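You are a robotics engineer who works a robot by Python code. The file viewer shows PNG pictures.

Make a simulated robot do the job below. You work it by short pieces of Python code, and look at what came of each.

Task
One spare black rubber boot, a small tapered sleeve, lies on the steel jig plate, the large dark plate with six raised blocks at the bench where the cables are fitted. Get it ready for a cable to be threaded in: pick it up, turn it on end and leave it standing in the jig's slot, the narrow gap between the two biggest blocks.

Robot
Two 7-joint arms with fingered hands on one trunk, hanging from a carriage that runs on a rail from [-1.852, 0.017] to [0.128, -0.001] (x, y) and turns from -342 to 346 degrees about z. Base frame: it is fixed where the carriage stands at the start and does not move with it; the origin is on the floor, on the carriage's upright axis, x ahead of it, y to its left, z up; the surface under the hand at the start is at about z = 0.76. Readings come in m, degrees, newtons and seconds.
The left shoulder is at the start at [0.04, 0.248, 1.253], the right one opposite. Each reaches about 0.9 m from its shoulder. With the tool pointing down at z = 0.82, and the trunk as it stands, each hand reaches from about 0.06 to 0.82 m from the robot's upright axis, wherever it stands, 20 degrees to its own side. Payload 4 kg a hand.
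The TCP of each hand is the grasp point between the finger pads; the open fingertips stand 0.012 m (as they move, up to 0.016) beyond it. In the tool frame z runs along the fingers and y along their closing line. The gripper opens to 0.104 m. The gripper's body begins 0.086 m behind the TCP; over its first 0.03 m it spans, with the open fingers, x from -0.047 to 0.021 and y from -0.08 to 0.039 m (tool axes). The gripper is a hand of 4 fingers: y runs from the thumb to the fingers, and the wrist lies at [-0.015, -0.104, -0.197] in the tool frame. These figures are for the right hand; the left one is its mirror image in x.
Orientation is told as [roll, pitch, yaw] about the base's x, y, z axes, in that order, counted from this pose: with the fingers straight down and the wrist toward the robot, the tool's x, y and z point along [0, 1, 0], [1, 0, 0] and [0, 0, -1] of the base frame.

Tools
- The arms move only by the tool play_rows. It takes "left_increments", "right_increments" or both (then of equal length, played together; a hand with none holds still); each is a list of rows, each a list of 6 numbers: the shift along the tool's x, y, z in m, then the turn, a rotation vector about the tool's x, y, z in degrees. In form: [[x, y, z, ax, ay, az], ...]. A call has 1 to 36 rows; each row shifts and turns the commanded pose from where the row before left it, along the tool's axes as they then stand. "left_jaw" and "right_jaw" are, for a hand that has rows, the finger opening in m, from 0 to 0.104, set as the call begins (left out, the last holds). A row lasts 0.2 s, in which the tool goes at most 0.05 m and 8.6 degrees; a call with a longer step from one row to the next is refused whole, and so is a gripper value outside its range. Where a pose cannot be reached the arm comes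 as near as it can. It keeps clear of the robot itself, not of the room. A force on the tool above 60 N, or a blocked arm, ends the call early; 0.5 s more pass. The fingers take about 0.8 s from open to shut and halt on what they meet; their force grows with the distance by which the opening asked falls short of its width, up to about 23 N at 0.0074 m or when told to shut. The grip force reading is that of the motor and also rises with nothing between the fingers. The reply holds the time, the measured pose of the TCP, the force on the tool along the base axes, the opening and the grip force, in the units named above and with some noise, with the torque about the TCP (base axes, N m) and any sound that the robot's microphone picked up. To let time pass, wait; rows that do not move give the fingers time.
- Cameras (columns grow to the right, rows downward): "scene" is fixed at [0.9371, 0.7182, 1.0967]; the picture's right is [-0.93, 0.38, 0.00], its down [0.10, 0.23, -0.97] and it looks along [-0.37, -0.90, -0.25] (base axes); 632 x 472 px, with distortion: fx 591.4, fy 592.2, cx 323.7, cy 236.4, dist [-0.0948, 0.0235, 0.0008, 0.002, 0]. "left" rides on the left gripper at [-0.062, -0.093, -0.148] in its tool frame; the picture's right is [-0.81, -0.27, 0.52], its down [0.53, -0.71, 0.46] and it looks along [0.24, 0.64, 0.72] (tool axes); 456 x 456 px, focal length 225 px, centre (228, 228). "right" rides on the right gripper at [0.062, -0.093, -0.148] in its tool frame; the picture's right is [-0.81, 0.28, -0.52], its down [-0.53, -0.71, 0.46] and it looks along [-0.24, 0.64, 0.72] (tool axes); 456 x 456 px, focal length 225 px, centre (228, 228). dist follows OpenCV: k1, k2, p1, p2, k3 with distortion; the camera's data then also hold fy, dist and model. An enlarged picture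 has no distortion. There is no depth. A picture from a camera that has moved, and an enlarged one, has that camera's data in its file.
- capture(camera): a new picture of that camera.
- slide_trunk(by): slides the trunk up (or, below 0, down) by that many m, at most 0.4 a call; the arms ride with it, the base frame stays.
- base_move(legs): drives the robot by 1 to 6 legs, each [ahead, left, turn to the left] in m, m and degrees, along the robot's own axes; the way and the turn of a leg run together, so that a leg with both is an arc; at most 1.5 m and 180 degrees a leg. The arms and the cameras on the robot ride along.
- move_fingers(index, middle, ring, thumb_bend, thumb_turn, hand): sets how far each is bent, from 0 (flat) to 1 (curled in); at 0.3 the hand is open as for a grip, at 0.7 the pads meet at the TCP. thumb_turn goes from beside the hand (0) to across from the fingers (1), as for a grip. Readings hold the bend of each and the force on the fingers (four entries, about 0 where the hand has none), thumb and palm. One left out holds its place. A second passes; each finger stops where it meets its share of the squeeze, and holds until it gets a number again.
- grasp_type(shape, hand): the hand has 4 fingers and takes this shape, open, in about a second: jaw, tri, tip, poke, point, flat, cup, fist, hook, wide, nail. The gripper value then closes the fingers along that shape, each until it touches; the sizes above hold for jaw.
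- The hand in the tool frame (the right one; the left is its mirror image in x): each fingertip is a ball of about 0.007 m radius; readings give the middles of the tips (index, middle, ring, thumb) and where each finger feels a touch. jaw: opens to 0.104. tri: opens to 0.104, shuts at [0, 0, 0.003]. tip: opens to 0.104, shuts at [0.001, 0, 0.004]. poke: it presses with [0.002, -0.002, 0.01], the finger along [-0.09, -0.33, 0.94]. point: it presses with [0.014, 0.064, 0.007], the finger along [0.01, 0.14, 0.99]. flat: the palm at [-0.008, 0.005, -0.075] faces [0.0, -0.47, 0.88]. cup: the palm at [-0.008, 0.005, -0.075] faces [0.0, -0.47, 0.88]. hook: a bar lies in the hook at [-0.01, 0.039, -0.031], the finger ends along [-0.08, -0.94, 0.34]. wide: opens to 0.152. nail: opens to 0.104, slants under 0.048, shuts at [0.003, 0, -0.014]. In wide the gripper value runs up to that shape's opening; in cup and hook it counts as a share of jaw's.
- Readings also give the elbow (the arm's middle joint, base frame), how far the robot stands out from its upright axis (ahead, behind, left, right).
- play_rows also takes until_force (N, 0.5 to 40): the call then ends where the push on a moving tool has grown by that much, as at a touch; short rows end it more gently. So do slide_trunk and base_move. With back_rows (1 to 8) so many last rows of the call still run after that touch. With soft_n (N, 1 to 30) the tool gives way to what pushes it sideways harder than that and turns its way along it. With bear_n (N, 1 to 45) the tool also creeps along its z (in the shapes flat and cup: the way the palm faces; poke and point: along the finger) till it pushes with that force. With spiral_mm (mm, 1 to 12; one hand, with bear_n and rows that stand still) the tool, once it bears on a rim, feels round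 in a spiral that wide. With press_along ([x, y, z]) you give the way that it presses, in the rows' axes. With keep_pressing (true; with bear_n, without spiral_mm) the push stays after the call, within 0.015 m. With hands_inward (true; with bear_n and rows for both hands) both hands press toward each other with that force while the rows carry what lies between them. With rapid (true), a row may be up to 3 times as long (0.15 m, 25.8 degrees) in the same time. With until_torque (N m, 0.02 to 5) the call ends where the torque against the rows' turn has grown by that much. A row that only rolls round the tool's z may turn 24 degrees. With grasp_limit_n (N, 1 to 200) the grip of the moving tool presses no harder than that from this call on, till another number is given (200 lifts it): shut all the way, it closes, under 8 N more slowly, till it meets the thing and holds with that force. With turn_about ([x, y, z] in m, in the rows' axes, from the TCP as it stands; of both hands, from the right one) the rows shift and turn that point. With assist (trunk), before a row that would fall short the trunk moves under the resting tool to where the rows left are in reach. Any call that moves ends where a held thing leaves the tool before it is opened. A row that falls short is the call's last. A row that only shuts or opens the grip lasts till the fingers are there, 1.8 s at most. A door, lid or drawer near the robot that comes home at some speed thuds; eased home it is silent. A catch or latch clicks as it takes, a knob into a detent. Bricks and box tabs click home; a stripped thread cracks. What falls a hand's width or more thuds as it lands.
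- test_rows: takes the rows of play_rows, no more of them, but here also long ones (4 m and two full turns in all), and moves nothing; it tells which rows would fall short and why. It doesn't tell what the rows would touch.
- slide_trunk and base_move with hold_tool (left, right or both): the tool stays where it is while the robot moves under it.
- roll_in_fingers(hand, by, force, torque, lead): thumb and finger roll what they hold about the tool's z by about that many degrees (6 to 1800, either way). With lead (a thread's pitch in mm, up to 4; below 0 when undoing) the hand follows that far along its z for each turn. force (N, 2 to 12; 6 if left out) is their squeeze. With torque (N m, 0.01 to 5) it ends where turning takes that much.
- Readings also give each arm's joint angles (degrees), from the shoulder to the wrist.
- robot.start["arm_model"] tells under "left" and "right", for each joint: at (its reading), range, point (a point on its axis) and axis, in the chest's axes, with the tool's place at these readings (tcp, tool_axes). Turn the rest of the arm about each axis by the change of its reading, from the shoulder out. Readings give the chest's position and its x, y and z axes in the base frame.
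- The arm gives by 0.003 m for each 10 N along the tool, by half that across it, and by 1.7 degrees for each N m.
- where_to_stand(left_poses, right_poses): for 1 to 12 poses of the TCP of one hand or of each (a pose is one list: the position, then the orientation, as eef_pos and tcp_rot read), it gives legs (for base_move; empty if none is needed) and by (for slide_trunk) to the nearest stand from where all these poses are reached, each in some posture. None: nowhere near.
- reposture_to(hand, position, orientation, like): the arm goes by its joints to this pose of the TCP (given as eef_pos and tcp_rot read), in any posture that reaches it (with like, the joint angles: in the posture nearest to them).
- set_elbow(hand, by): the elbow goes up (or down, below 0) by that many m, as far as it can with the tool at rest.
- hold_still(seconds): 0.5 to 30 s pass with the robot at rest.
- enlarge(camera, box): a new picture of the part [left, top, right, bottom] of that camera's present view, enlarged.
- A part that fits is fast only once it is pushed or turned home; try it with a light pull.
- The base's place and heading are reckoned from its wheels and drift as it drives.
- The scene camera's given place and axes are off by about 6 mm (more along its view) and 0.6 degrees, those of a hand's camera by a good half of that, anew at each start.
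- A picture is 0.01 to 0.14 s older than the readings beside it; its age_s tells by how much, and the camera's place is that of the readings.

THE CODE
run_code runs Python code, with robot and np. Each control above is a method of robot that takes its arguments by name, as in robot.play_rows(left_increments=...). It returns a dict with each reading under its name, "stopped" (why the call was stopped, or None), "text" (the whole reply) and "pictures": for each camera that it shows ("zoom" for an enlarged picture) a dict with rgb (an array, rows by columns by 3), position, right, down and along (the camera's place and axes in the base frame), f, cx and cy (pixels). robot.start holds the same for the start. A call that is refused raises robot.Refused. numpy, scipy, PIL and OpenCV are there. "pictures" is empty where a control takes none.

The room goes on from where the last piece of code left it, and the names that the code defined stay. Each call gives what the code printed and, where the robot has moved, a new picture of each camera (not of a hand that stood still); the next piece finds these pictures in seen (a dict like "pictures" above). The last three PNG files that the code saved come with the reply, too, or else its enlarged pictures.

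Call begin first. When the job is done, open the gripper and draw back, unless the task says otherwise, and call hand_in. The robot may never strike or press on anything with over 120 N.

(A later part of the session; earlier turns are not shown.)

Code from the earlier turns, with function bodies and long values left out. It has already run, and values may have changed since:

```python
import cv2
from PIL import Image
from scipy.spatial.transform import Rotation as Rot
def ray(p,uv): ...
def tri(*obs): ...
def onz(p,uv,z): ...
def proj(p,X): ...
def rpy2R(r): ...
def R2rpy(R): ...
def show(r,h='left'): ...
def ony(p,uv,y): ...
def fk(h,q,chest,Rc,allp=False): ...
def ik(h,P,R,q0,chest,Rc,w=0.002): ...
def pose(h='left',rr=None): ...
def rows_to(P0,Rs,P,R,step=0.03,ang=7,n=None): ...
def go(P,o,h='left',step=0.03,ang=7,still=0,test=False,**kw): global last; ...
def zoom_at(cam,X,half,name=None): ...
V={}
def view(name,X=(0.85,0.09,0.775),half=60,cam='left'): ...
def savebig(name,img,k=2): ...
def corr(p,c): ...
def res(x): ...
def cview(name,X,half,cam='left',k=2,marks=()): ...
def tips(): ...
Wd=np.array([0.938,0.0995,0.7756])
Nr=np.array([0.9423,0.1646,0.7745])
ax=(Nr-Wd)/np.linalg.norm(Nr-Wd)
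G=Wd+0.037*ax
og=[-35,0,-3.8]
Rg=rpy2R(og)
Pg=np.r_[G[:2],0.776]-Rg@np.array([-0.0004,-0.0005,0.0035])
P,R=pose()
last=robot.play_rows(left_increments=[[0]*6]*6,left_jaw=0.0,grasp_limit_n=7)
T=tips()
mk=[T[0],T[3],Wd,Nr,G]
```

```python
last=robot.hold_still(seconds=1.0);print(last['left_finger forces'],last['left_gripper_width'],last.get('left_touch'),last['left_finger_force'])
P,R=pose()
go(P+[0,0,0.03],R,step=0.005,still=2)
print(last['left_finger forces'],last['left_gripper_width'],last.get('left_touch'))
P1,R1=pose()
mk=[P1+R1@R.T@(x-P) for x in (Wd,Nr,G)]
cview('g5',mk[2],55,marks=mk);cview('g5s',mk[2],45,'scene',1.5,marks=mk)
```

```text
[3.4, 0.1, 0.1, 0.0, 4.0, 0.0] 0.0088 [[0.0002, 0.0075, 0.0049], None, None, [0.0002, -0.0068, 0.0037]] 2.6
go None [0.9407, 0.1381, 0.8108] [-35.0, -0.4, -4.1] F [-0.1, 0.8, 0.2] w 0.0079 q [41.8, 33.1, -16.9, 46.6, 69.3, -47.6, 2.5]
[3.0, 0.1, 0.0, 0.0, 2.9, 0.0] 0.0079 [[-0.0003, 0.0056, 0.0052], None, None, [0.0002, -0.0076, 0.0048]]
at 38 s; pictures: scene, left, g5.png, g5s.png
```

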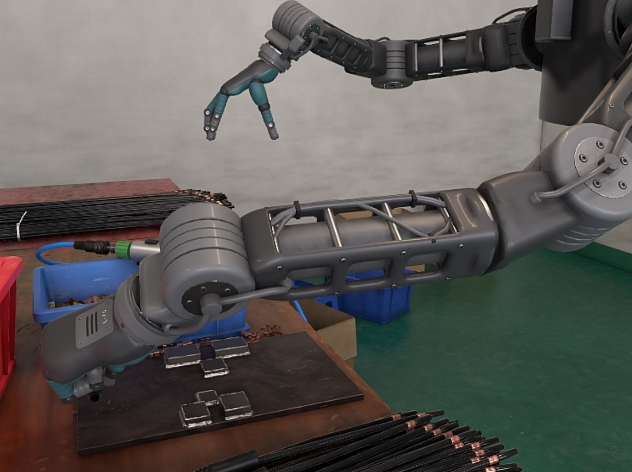

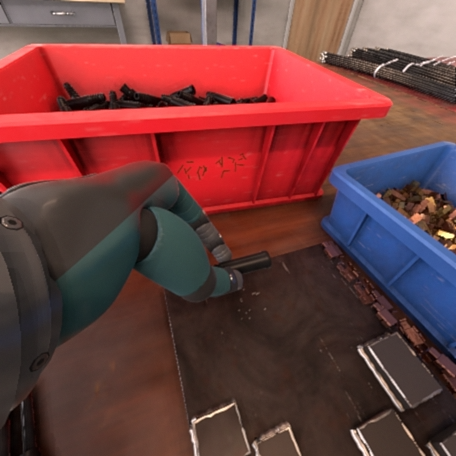

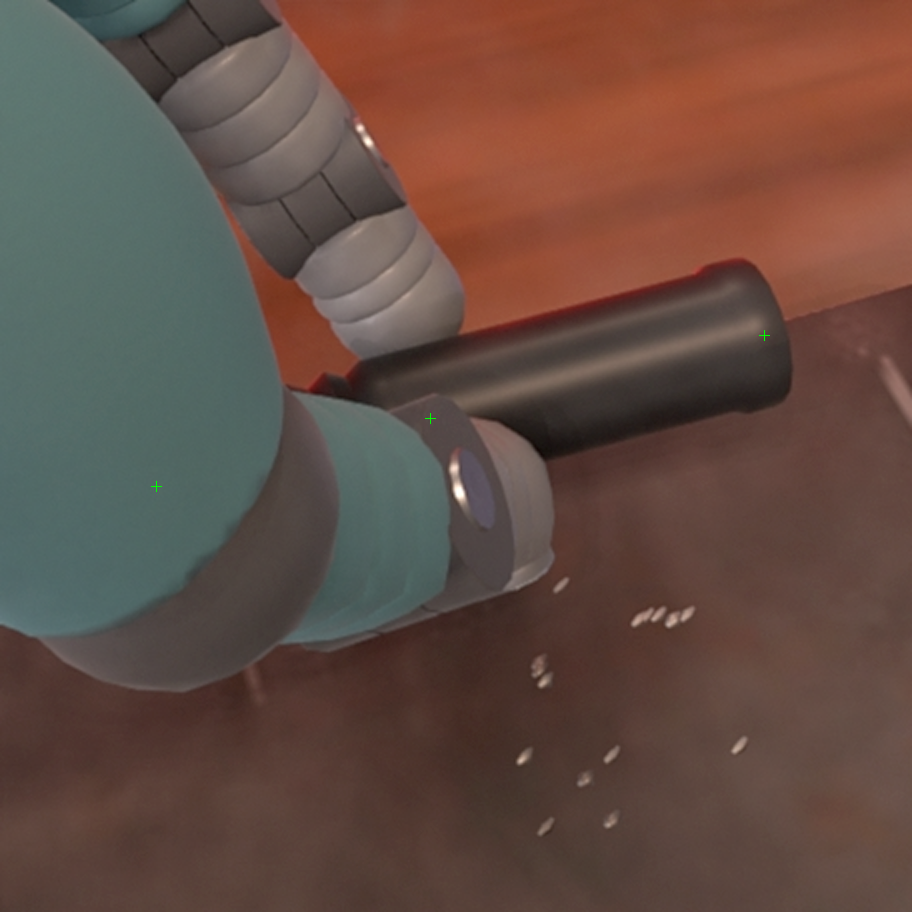

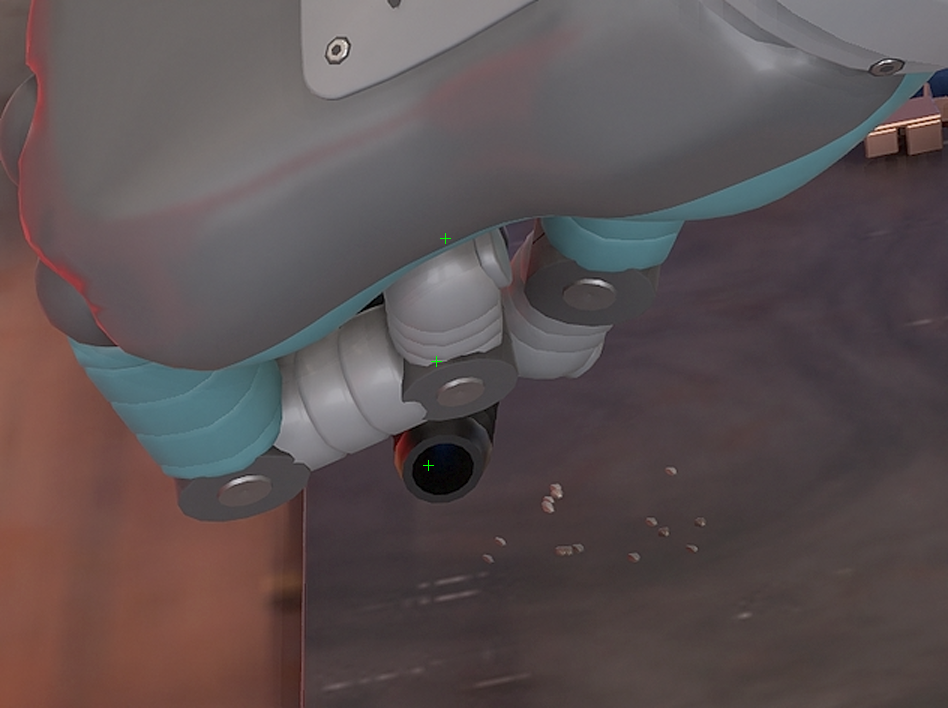

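```python
last=robot.hold_still(seconds=1.5);print(last['left_finger forces'],last['left_gripper_width'],last.get('left_touch'))
HP=np.array([[0,0,0.012],[-0.03,0,0.026],[0.03,0.04,-0.03],[-0.012,0.04,-0.03],[-0.021,0.05,-0.08],[0.047,0.05,-0.08],[0.047,-0.08,-0.11],[-0.021,-0.08,-0.11],[-0.085,-0.093,-0.148],[0.015,-0.104,-0.197]])
def check(wps):
    P0,Rs=pose()
    for P,o in wps:
        P=np.array(P);R=rpy2R(o);rv=Rot.from_matrix(Rs.T@R).as_rotvec();pts=[]
        for t in np.linspace(0,1,15): pts.append(P0+(P-P0)*t+HP@(Rs@Rot.from_rotvec(rv*t).as_matrix()).T)
        pts=np.array(pts).reshape(-1,3);print('min',pts.min(0),'max',pts.max(0));P0,Rs=P,R
wps=[([0.87,0.11,0.845],[-25,0,-15]),([0.83,0.10,0.845],[10,0,-65]),([0.805,0.085,0.845],[55,0,-120])]
check(wps)
if last['left_gripper_width']>0.007:
    for P,o in wps:
        go(P,o,step=0.015,ang=4.5);print(last['left_finger forces'],last.get('left_touch'))
    last=robot.hold_still(seconds=0.6)
    P1,R1=pose()
    cview('h1',P1+[0,0,-0.015],60);cview('h1s',P1+[0,0,-0.02],45,'scene',1.5)
```

```text
[3.5, 0.1, 0.0, 0.1, 3.4, 0.0] 0.0086 [[-0.0001, 0.007, 0.0047], None, None, [-0.0002, -0.0071, 0.0035]]
min [0.7764 0.0731 0.801 ] max [0.9965 0.271  1.0172]
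min [0.6915 0.0401 0.8142] max [0.9381 0.2305 1.0416]
min [0.6703 0.0401 0.8053] max [0.8805 0.2515 1.0416]
go None [0.8691, 0.1099, 0.8447] [-24.9, 0.2, -14.7] F [-0.5, 0.0, -1.1] w 0.0093 q [32.5, 41.1, -20.8, 74.1, 61.5, -56.2, 14.5]
[4.4, 0.0, 0.1, 0.0, 4.4, 0.1] [[-0.0008, 0.007, 0.0045], None, None, [0.0009, -0.0067, 0.0042]]
go stopped in row 5 (left hand): the held thing left the tool; the commanded pose is now the measured one [0.86, 0.106, 0.8449] [-16.3, -2.8, -27.2] F [-0.1, -0.4, 0.5] w 0.0001 q [33.5, 42.2, -23.2, 75.5, 63.4, -57.2, 1.0]
[0.1, 0.0, 0.0, 0.0, 0.0, 0.1] None
go None [0.8049, 0.0839, 0.845] [55.3, -0.3, -119.7] F [0.0, 0.0, -0.4] w 0.0001 q [14.6, 45.8, -14.7, 87.6, 99.5, -51.2, -129.3]
[0.0, 0.0, 0.1, 0.1, 0.1, 0.0] None
at 49 s; pictures: scene, left, h1.png, h1s.png
```

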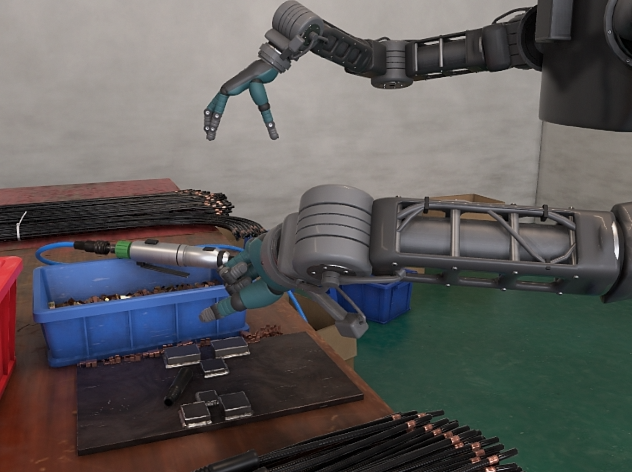

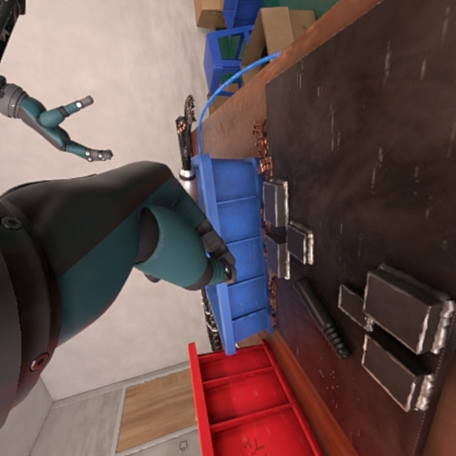

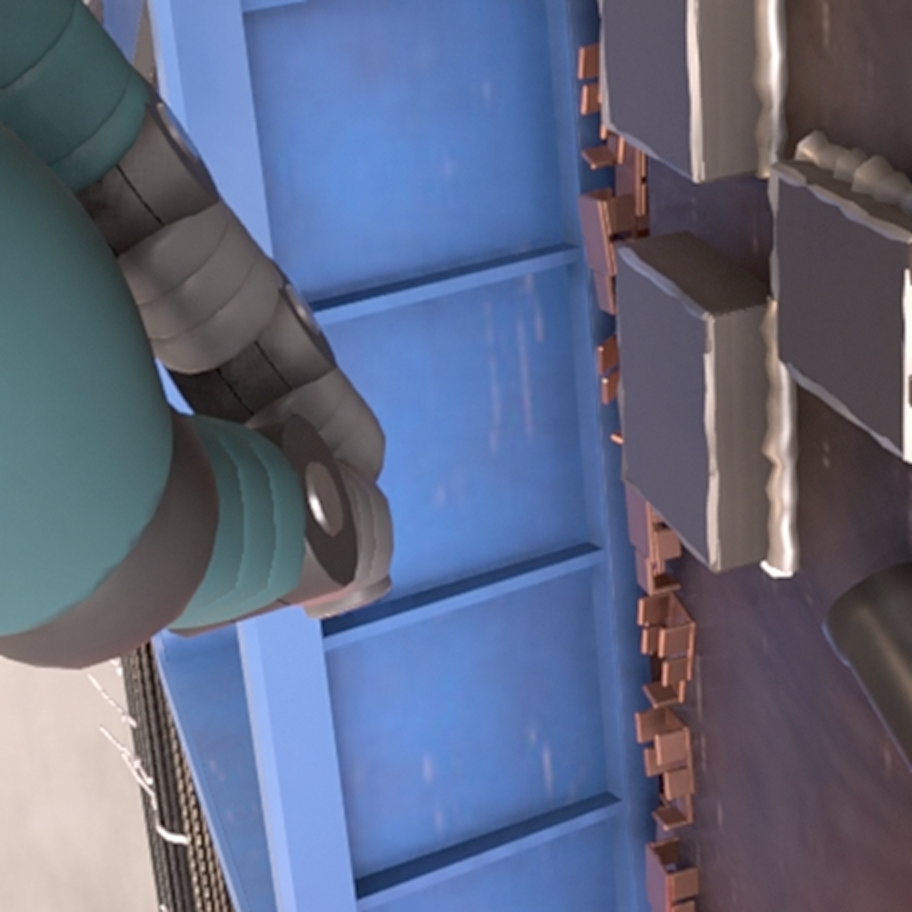

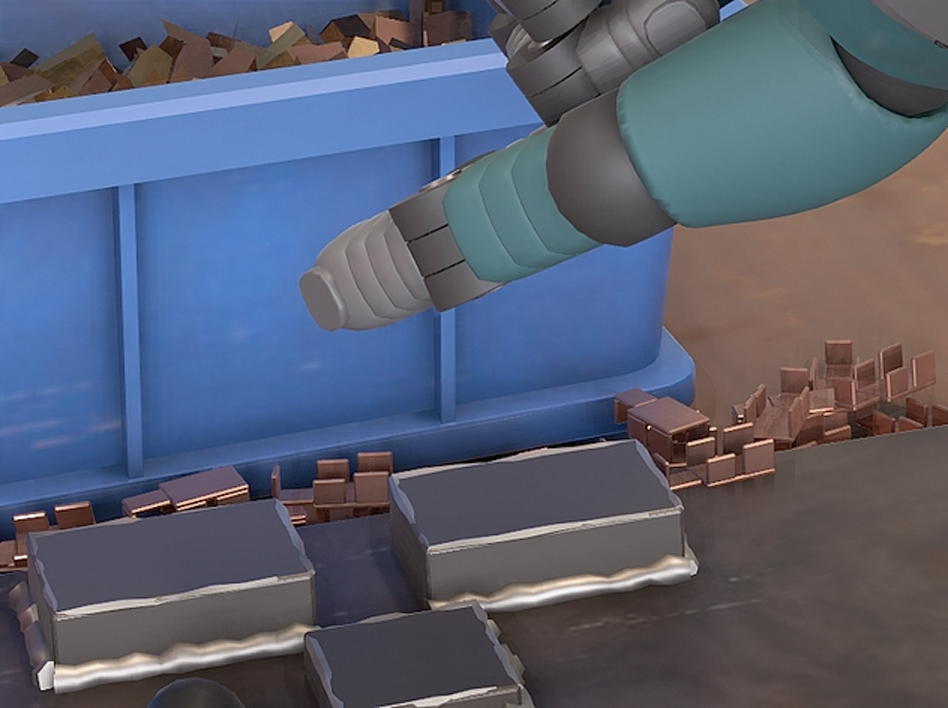

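```python
Bc=np.array([0.86,0.105,0.775])
cview('k0',Bc,60)
go([0.80,0.13,0.88],[10,0,-55],left_jaw=0.03)
go([0.80,0.19,0.87],[-15,0,-10],still=3)
cview('k1',Bc,60);cview('k1s',Bc,35,'scene',1.5)
Image.open('k0.png').save('k0.png')
```

```text
go None [0.7996, 0.1302, 0.8812] [10.1, 0.3, -55.0] F [-0.6, -0.7, -0.1] w 0.0275 q [26.8, 51.2, -22.2, 96.9, 58.0, -64.9, -18.7]
go None [0.8023, 0.1913, 0.8694] [-15.2, 0.0, -10.2] F [0.4, 0.0, -0.1] w 0.0275 q [11.8, 51.5, -5.9, 98.2, 52.4, -62.5, 25.6]
at 54 s; pictures: scene, left, k1.png, k1s.png, k0.png
```

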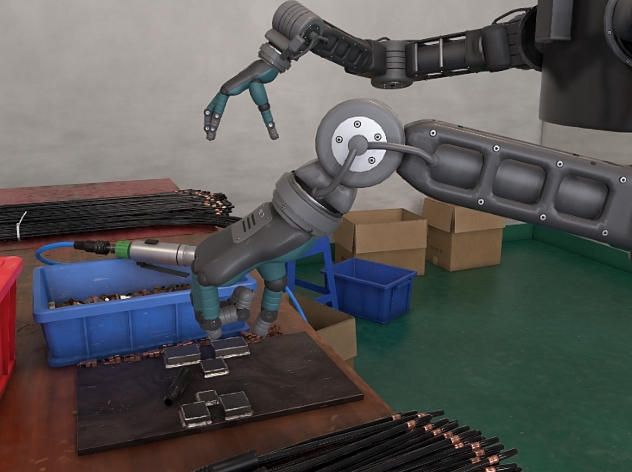

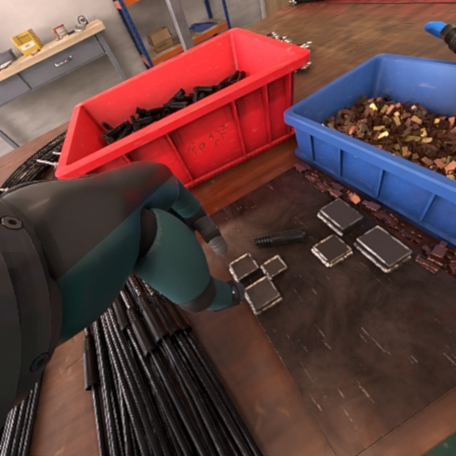

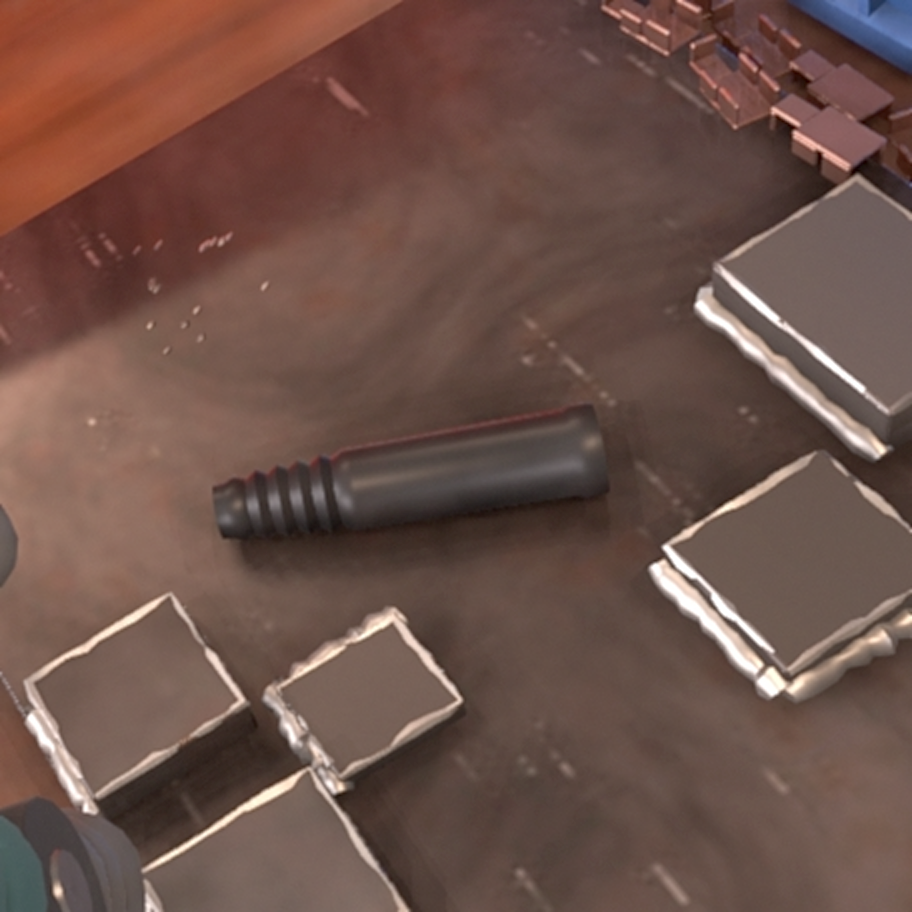

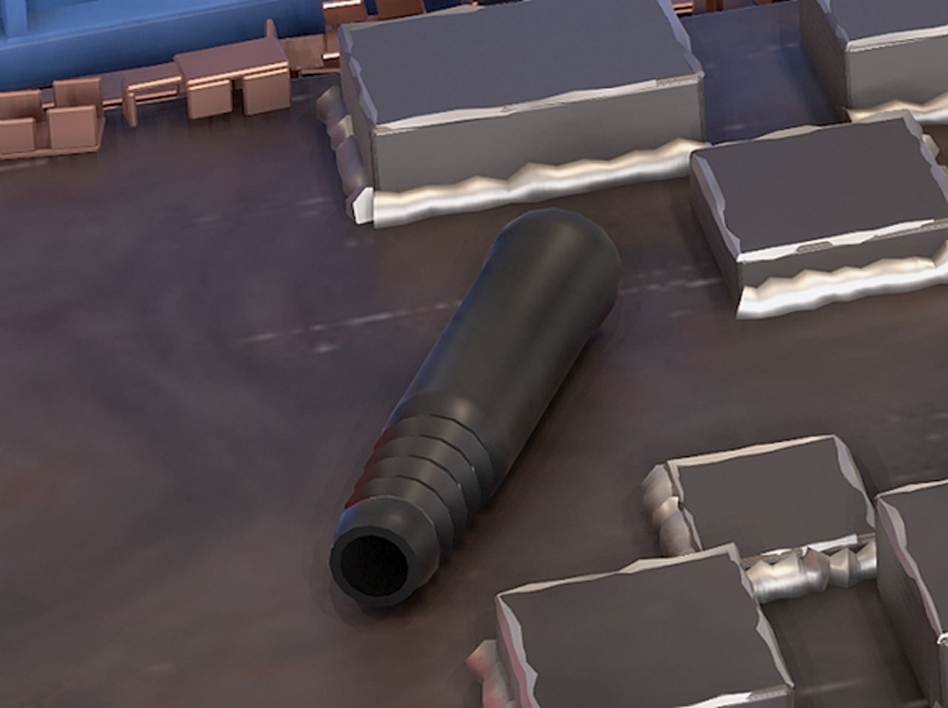

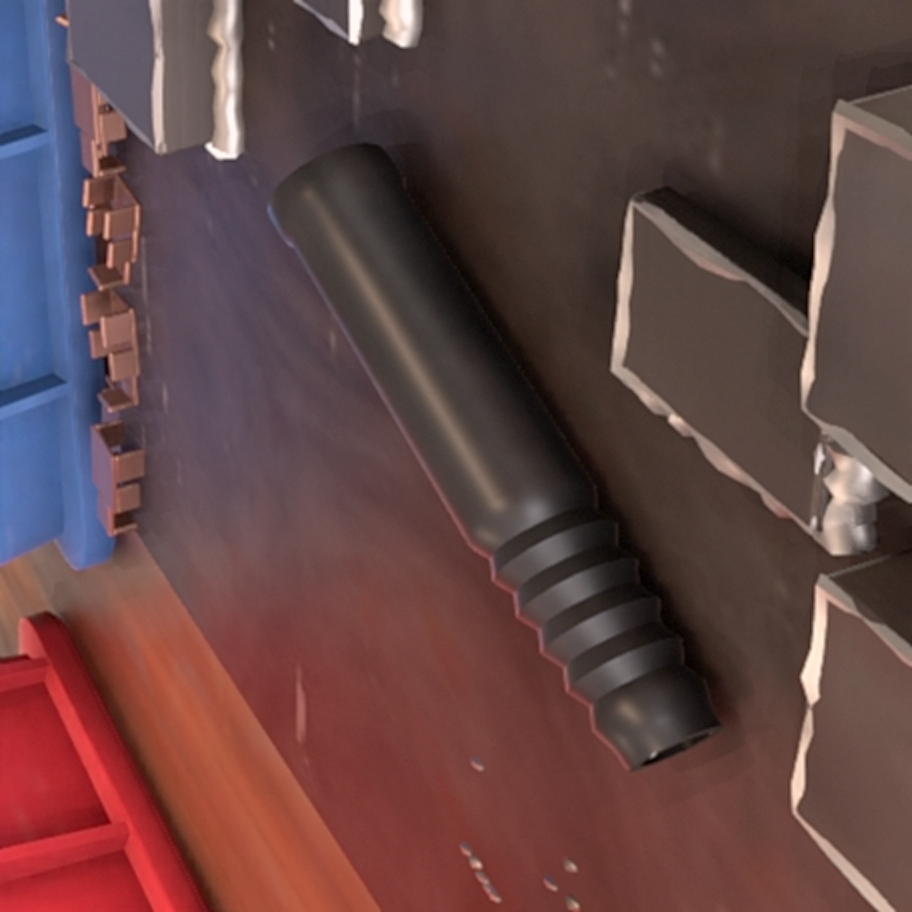

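```python
k0,k1,k1s=[V[k]['c'] for k in ('k0','k1','k1s')]
Nn=tri((k0,(677/2,748/2)),(k1,(216/2,512/2)),(k1s,(370/1.5,566/1.5)));print('narrow',Nn)
Ww=tri((k0,(322/2,178/2)),(k1,(598/2,448/2)),(k1s,(559/1.5,270/1.5)));print('wide',Ww)
print(onz(k1,(598/2,448/2),0.776),onz(k1,(216/2,512/2),0.775))
print('rib',onz(k1,(340/2,493/2),0.7755))
print('b4',[onz(k1,np.array(u)/2,0.772) for u in [(395,609),(268,690)]],'b5',[onz(k1,np.array(u)/2,0.777) for u in [(172,593),(24,682)]])
print('b1b',onz(k1,(714/2,264/2),0.780),'b1a',onz(k1,(856/2,177/2),0.780),'b1c',onz(k1,(889/2,413/2),0.780))
d=Nn[0]-Ww[0];print(np.linalg.norm(d),np.degrees(np.arctan2(-d[0],d[1])))
def dia(c,u1,u2,X):
    o,a=ray(c,np.array(u1)/2);o,b=ray(c,np.array(u2)/2);return np.arccos(a@b)*np.linalg.norm(X-o)
print('flange',dia(k1,(590,404),(603,493),Ww[0]),'body',dia(k1,(450,432),(460,514),Ww[0]+0.4*d),dia(k1,(350,451),(358,529),Ww[0]+0.63*d),'tip',dia(k1,(213,486),(221,538),Nn[0]))
```

```text
narrow (array([0.8691, 0.1445, 0.7746]), array([0.0004, 0.001 , 0.0007]))
wide (array([0.8389, 0.0865, 0.7762]), array([0.0003, 0.0008, 0.0009]))
[0.8396 0.0857 0.776 ] [0.8699 0.144  0.775 ]
rib [0.8593 0.1246 0.7755]
b4 [array([0.8366, 0.1294, 0.772 ]), array([0.8365, 0.1548, 0.772 ])] b5 [array([0.8593, 0.159 , 0.777 ]), array([0.8599, 0.1888, 0.777 ])]
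b1b [0.8557 0.0484 0.78  ] b1a [0.8553 0.0183 0.78  ] b1c [0.8152 0.049  0.78  ]
0.06545714992722278 -27.53830341067536
flange 0.015103392431461351 body 0.014161681744331791 0.013641774198510277 tip 0.009336418059504506
at 54 s; pictures: none, as the robot has not moved
```

```python
Wd=np.array([0.8392,0.0862,0.776]);Nr=np.array([0.8695,0.1443,0.7748]);ax=(Nr-Wd)/np.linalg.norm(Nr-Wd)
G=Wd+0.031*ax;og=[-35,0,-27.5];Rg=rpy2R(og)
Pg=np.r_[G[:2],0.7768]-Rg@np.array([-0.0002,-0.0005,0.0035]);print(G,Pg)
go(Pg+[0,0,0.05],og,left_jaw=0.022,still=2)
go(Pg+[0,0,0.016],og,step=0.01,still=3)
T=tips();print(T,last['left_fingertips'])
mk=[T[0],T[3],Wd,Nr,G,np.r_[T[3][:2],0.772],np.r_[T[0][:2],0.772]]
cview('m1',G+[0,0,0.005],60,marks=mk);cview('m1s',G+[0,0,0.01],40,'scene',1.5,marks=mk)
```

```text
[0.8535 0.1137 0.7754] [0.855  0.1154 0.7796]
go None [0.8507, 0.1152, 0.8284] [-34.9, 0.1, -27.6] F [0.4, 0.2, -0.7] w 0.0215 q [33.8, 35.5, -11.9, 60.4, 77.7, -65.1, -11.9]
go None [0.8571, 0.1144, 0.7978] [-34.9, 0.0, -27.6] F [-0.2, 0.4, 0.2] w 0.0215 q [34.9, 33.2, -12.1, 54.1, 77.9, -63.3, -17.1]
[array([0.8713, 0.1036, 0.7943]), array([0.8695, 0.1462, 0.8303]), array([0.8754, 0.1641, 0.8288]), array([0.8389, 0.1212, 0.7959])] [[-0.0004, 0.0176, 0.0046], [0.0092, -0.0037, -0.0461], [0.0253, -0.0068, -0.0555], [-0.0009, -0.0193, 0.003]]
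at 57 s; pictures: scene, left, m1.png, m1s.png
```

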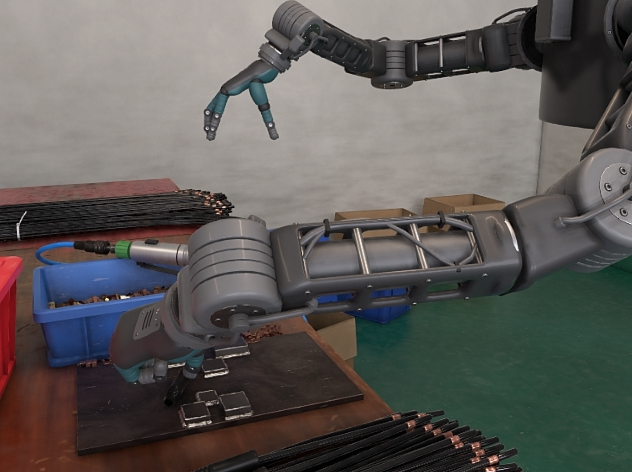

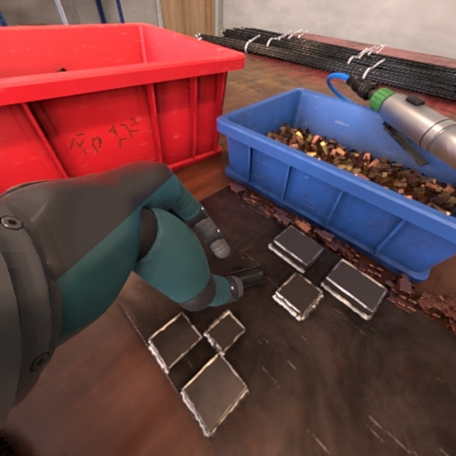

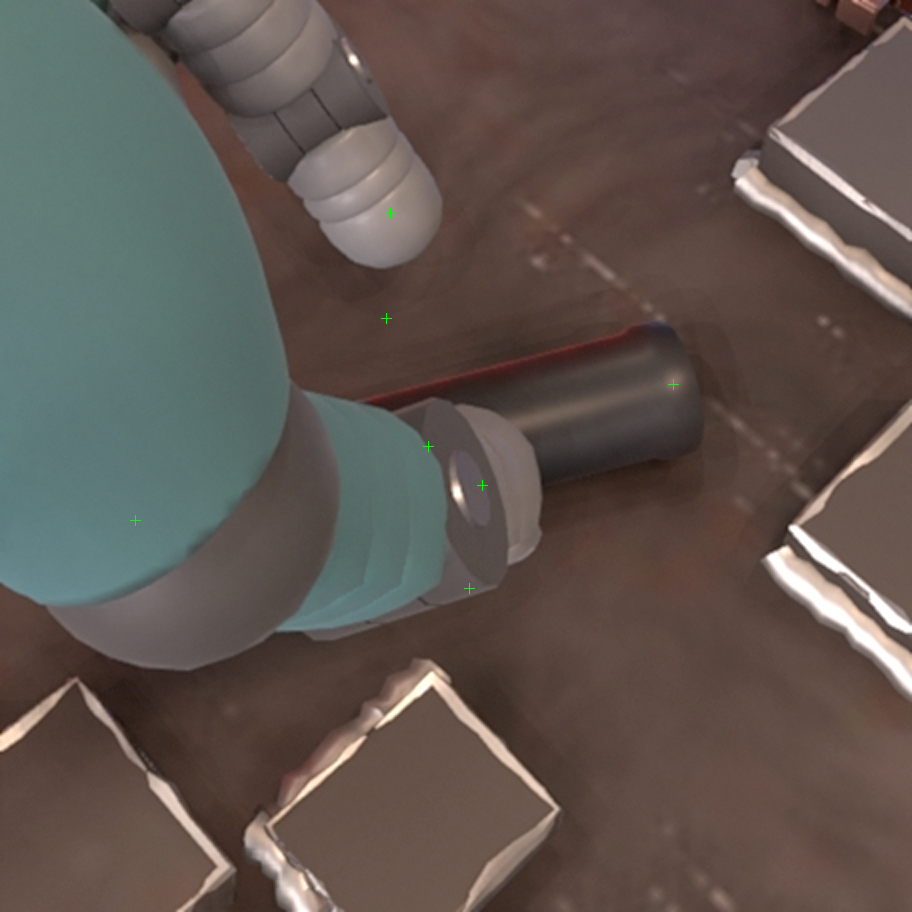

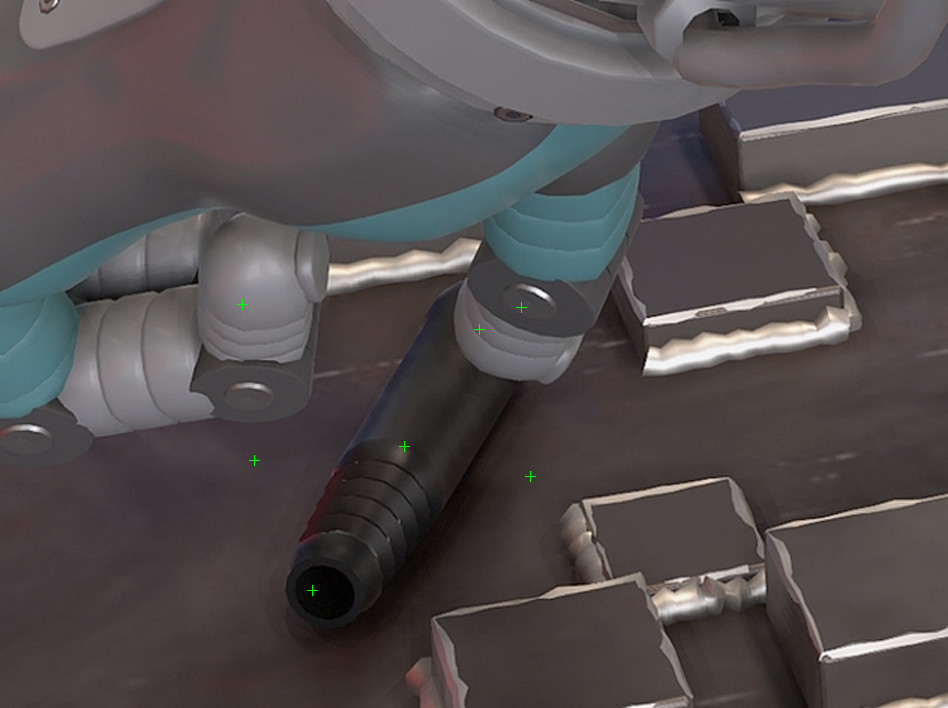

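```python
def rel(d,step=0.005,still=0,**kw):
    P,R=pose();return go(P+np.array(d,float),R,step=step,still=still,**kw)
rel([-0.0007,0.0002,-0.008],still=1)
rel([0,0,-0.016],step=0.002,until_force=2.5)
print(last['left_finger forces'],last.get('left_touch'))
P,R=pose();print([None if t is None else P+R@np.array(t) for t in (last.get('left_touch') or [])])
T=tips();print(T)
mk=[T[0],T[3],Wd,Nr,G]
cview('m2',G+[0,0,0.003],55,marks=mk);cview('m2s',G+[0,0,0.005],35,'scene',1.5,marks=mk)
```

```text
go None [0.8559, 0.1171, 0.7901] [-35.0, 0.1, -27.5] F [0.0, -0.3, -0.9] w 0.0215 q [34.8, 32.8, -11.9, 52.8, 78.1, -62.8, -18.5]
go stopped in row 8 (left hand): the force on the tool changed by as much as was asked; the commanded pose now lies on the row's line, as far along as the tool got [0.8586, 0.1144, 0.7803] [-35.0, 0.2, -27.6] F [0.8, 0.5, 2.0] w 0.0192 q [35.4, 32.0, -12.0, 50.6, 78.1, -62.3, -20.1]
[0.0, 0.0, 0.1, 0.1, 2.0, 0.1] [None, None, None, [0.0048, -0.0208, 0.0117]]
[None, None, None, array([0.8388, 0.1216, 0.768 ])]
[array([0.8737, 0.1043, 0.7765]), array([0.8712, 0.1462, 0.8128]), array([0.877 , 0.1641, 0.8113]), array([0.8407, 0.1205, 0.777 ])]
at 60 s; pictures: scene, left, m2.png, m2s.png
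```

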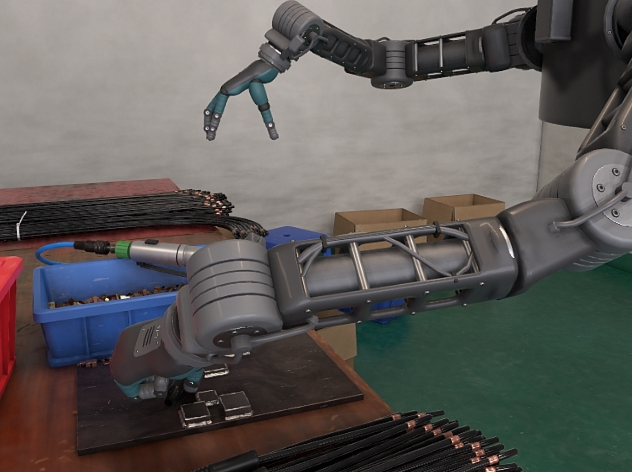

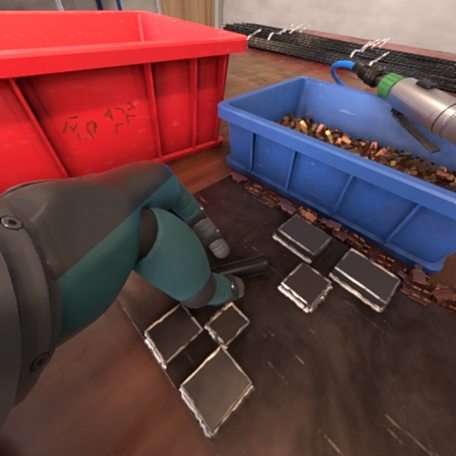

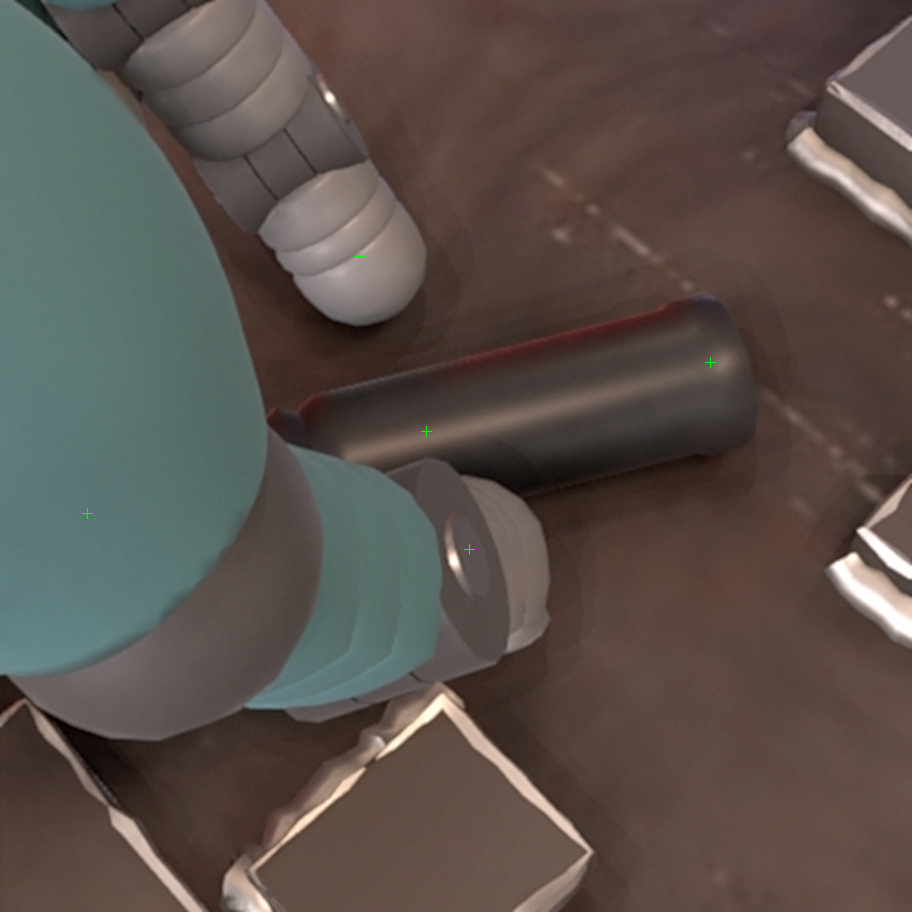

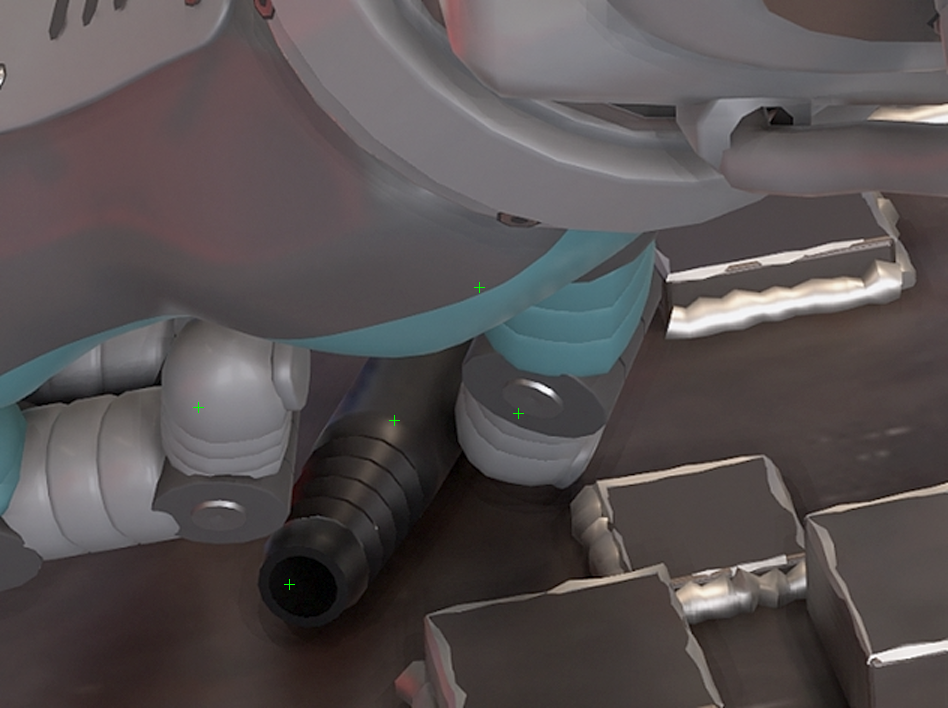

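```python
def grip():
    print('   grip w',last['left_gripper_width'],'f',last['left_finger_force'],last['left_finger forces'],'touch',last.get('left_touch'),'tips',last['left_fingertips'][0],last['left_fingertips'][3],'meanF',last.get('left_mean force'))
last=robot.play_rows(left_increments=[[0,-0.001,0,0,0,0]]*3+[[0]*6]*5,left_jaw=0.0,grasp_limit_n=10)
print(last['stopped'],last['left_eef_pos']);grip()
last=robot.hold_still(seconds=0.6);grip()
Pk,Rk=pose()
rel([0,0,0.007],step=0.0025,still=2);grip()
for i in range(4):
    last=robot.hold_still(seconds=1.0);grip()
P1,R1=pose()
mk=[P1+R1@Rk.T@(x-Pk) for x in (Wd,Nr,G)]
cview('m3',mk[2],55,marks=mk);cview('m3s',mk[2],35,'scene',1.5,marks=mk)
```

```text
None [0.854, 0.1172, 0.7795]
   grip w 0.0099 f 4.6 [5.1, 0.1, 0.0, 0.1, 5.3, 0.1] touch [[0.0003, 0.007, 0.0048], None, None, [-0.0003, -0.0068, 0.0035]] tips [-0.0018, 0.0117, 0.0046] [-0.0009, -0.0124, 0.0023] meanF [0.55, -0.76, 1.64]
   grip w 0.0099 f 4.0 [5.3, 0.1, 0.0, 0.0, 5.2, 0.0] touch [[0.0001, 0.0072, 0.0051], None, None, [0.0004, -0.0075, 0.004]] tips [-0.0018, 0.0117, 0.0046] [-0.0009, -0.0124, 0.0023] meanF [0.72, -0.59, 0.93]
go None [0.8539, 0.1178, 0.787] [-34.9, 0.0, -27.5] F [-0.1, -0.4, -0.4] w 0.01 q [34.1, 32.9, -11.6, 53.5, 78.0, -62.7, -18.4]
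   grip w 0.01 f 4.4 [4.2, 0.0, 0.1, 0.0, 4.4, 0.0] touch [[-0.0002, 0.0074, 0.0045], None, None, [0.0, -0.0057, 0.0041]] tips [-0.0018, 0.0117, 0.0046] [-0.0009, -0.0131, 0.0032] meanF [0.2, 0.0, 0.16]
   grip w 0.01 f 4.6 [4.1, 0.0, 0.0, 0.0, 4.6, 0.0] touch [[0.0002, 0.0069, 0.0052], None, None, [0.0001, -0.0074, 0.0036]] tips [-0.0018, 0.0117, 0.0046] [-0.0009, -0.0131, 0.0032] meanF [-0.28, -0.07, -0.26]
   grip w 0.0088 f 4.3 [3.9, 0.0, 0.0, 0.0, 4.3, 0.0] touch [[0.0004, 0.0071, 0.0059], None, None, [-0.0007, -0.0064, 0.0039]] tips [-0.0013, 0.0109, 0.0041] [-0.002, -0.0134, 0.0028] meanF [0.03, -0.14, 0.23]
   grip w 0.0088 f 4.7 [4.0, 0.0, 0.0, 0.0, 4.3, 0.1] touch [[-0.0002, 0.0064, 0.0055], None, None, [-0.0006, -0.0074, 0.0039]] tips [-0.0013, 0.0109, 0.0041] [-0.002, -0.0134, 0.0028] meanF [0.07, -0.06, -0.03]
   grip w 0.0086 f 4.4 [3.8, 0.0, 0.0, 0.0, 4.5, 0.1] touch [[-0.0007, 0.0077, 0.0056], None, None, [-0.0003, -0.0068, 0.0046]] tips [-0.001, 0.0123, 0.0035] [-0.0001, -0.012, 0.0023] meanF [-0.09, 0.1, -0.04]
at 67 s; pictures: scene, left, m3.png, m3s.png
```

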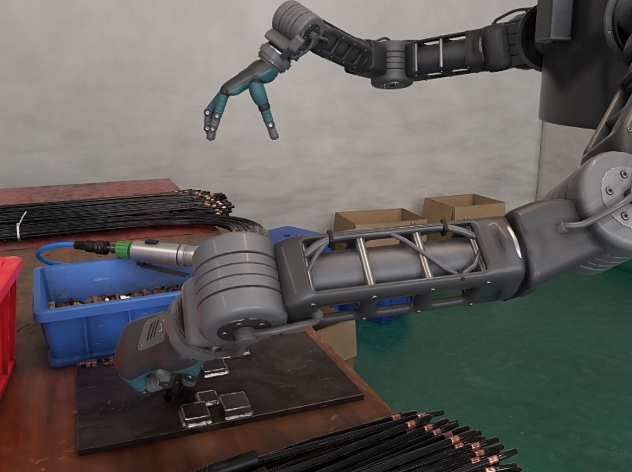

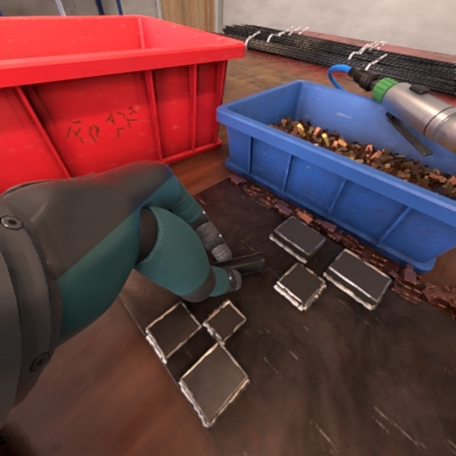

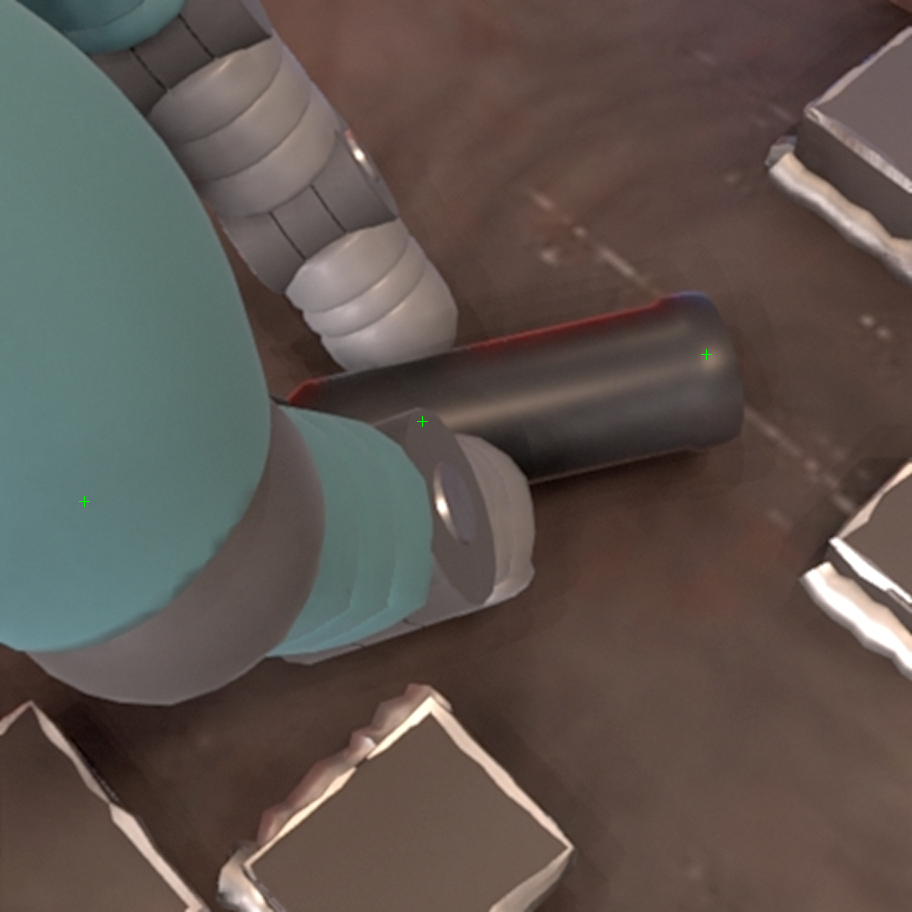

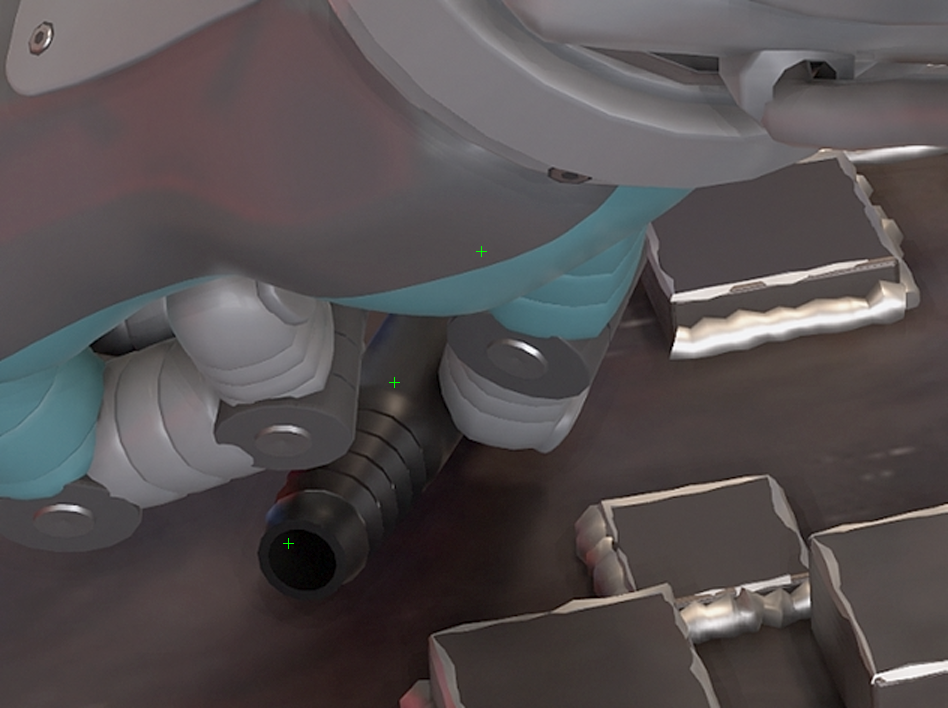

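```python
BOX=[205,232,281,308]
def hz():
    return robot.enlarge(camera='left',box=BOX)['pictures']['zoom']
ims=[]
for i in range(4):
    ims.append(hz()['rgb'])
    if i<3: last=robot.hold_still(seconds=2.0);print(last['clock'],last['stopped']);grip()
def gam(img): return (255*(img/255.)**0.6).astype(np.uint8)
Image.fromarray(gam(np.vstack([np.hstack(ims[:2]),np.hstack(ims[2:])]))).save('creep.png')
def shift(a,b,roi):
    x0,y0,x1,y1=roi
    ga=cv2.cvtColor(a,cv2.COLOR_RGB2GRAY).astype(np.float32);gb=cv2.cvtColor(b,cv2.COLOR_RGB2GRAY).astype(np.float32)
    m=cv2.matchTemplate(gb,ga[y0:y1,x0:x1],cv2.TM_CCOEFF_NORMED);j,i=np.unravel_index(m.argmax(),m.shape)
    f=lambda l,c,r:0.5*(l-r)/(l-2*c+r)
    return round(i+f(*m[j,i-1:i+2])-x0,2),round(j+f(*m[j-1:j+2,i])-y0,2),round(float(m.max()),2)
for im in ims[1:]: print('end',shift(ims[0],im,(290,120,370,240)),'idx',shift(ims[0],im,(60,60,170,150)),'thumb',shift(ims[0],im,(120,230,220,330)))
```

```text
69.3 None
   grip w 0.0099 f 4.9 [3.7, 0.1, 0.1, 0.1, 4.0, 0.1] touch [[-0.0003, 0.0067, 0.0059], None, None, [-0.0008, -0.0071, 0.0045]] tips [-0.001, 0.0113, 0.0041] [-0.0016, -0.0133, 0.0024] meanF [0.06, -0.06, -0.01]
71.3 None
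   grip w 0.0084 f 4.8 [3.6, 0.1, 0.0, 0.0, 4.2, 0.0] touch [[-0.001, 0.0073, 0.0061], None, None, [-0.0005, -0.0071, 0.0048]] tips [-0.001, 0.0113, 0.0041] [-0.0019, -0.0121, 0.0023] meanF [-0.12, 0.1, -0.03]
73.3 None
   grip w 0.0084 f 4.8 [3.6, 0.0, 0.0, 0.0, 4.3, 0.0] touch [[-0.0001, 0.0068, 0.0067], None, None, [-0.0001, -0.0075, 0.0046]] tips [-0.001, 0.0113, 0.0041] [-0.0019, -0.0121, 0.0023] meanF [0.11, -0.05, -0.07]
end (np.float64(0.01), np.float64(-9.16), 0.98) idx (np.float64(0.15), np.float64(0.17), 1.0) thumb (np.float64(7.1), np.float64(-2.27), 0.94)
end (np.float64(-0.63), np.float64(-4.1), 0.99) idx (np.float64(0.36), np.float64(0.45), 1.0) thumb (np.float64(3.19), np.float64(-4.22), 0.98)
end (np.float64(-0.6), np.float64(-4.1), 0.99) idx (np.float64(0.37), np.float64(0.45), 1.0) thumb (np.float64(3.23), np.float64(-4.29), 0.98)
at 73 s; pictures: scene, creep.png
```

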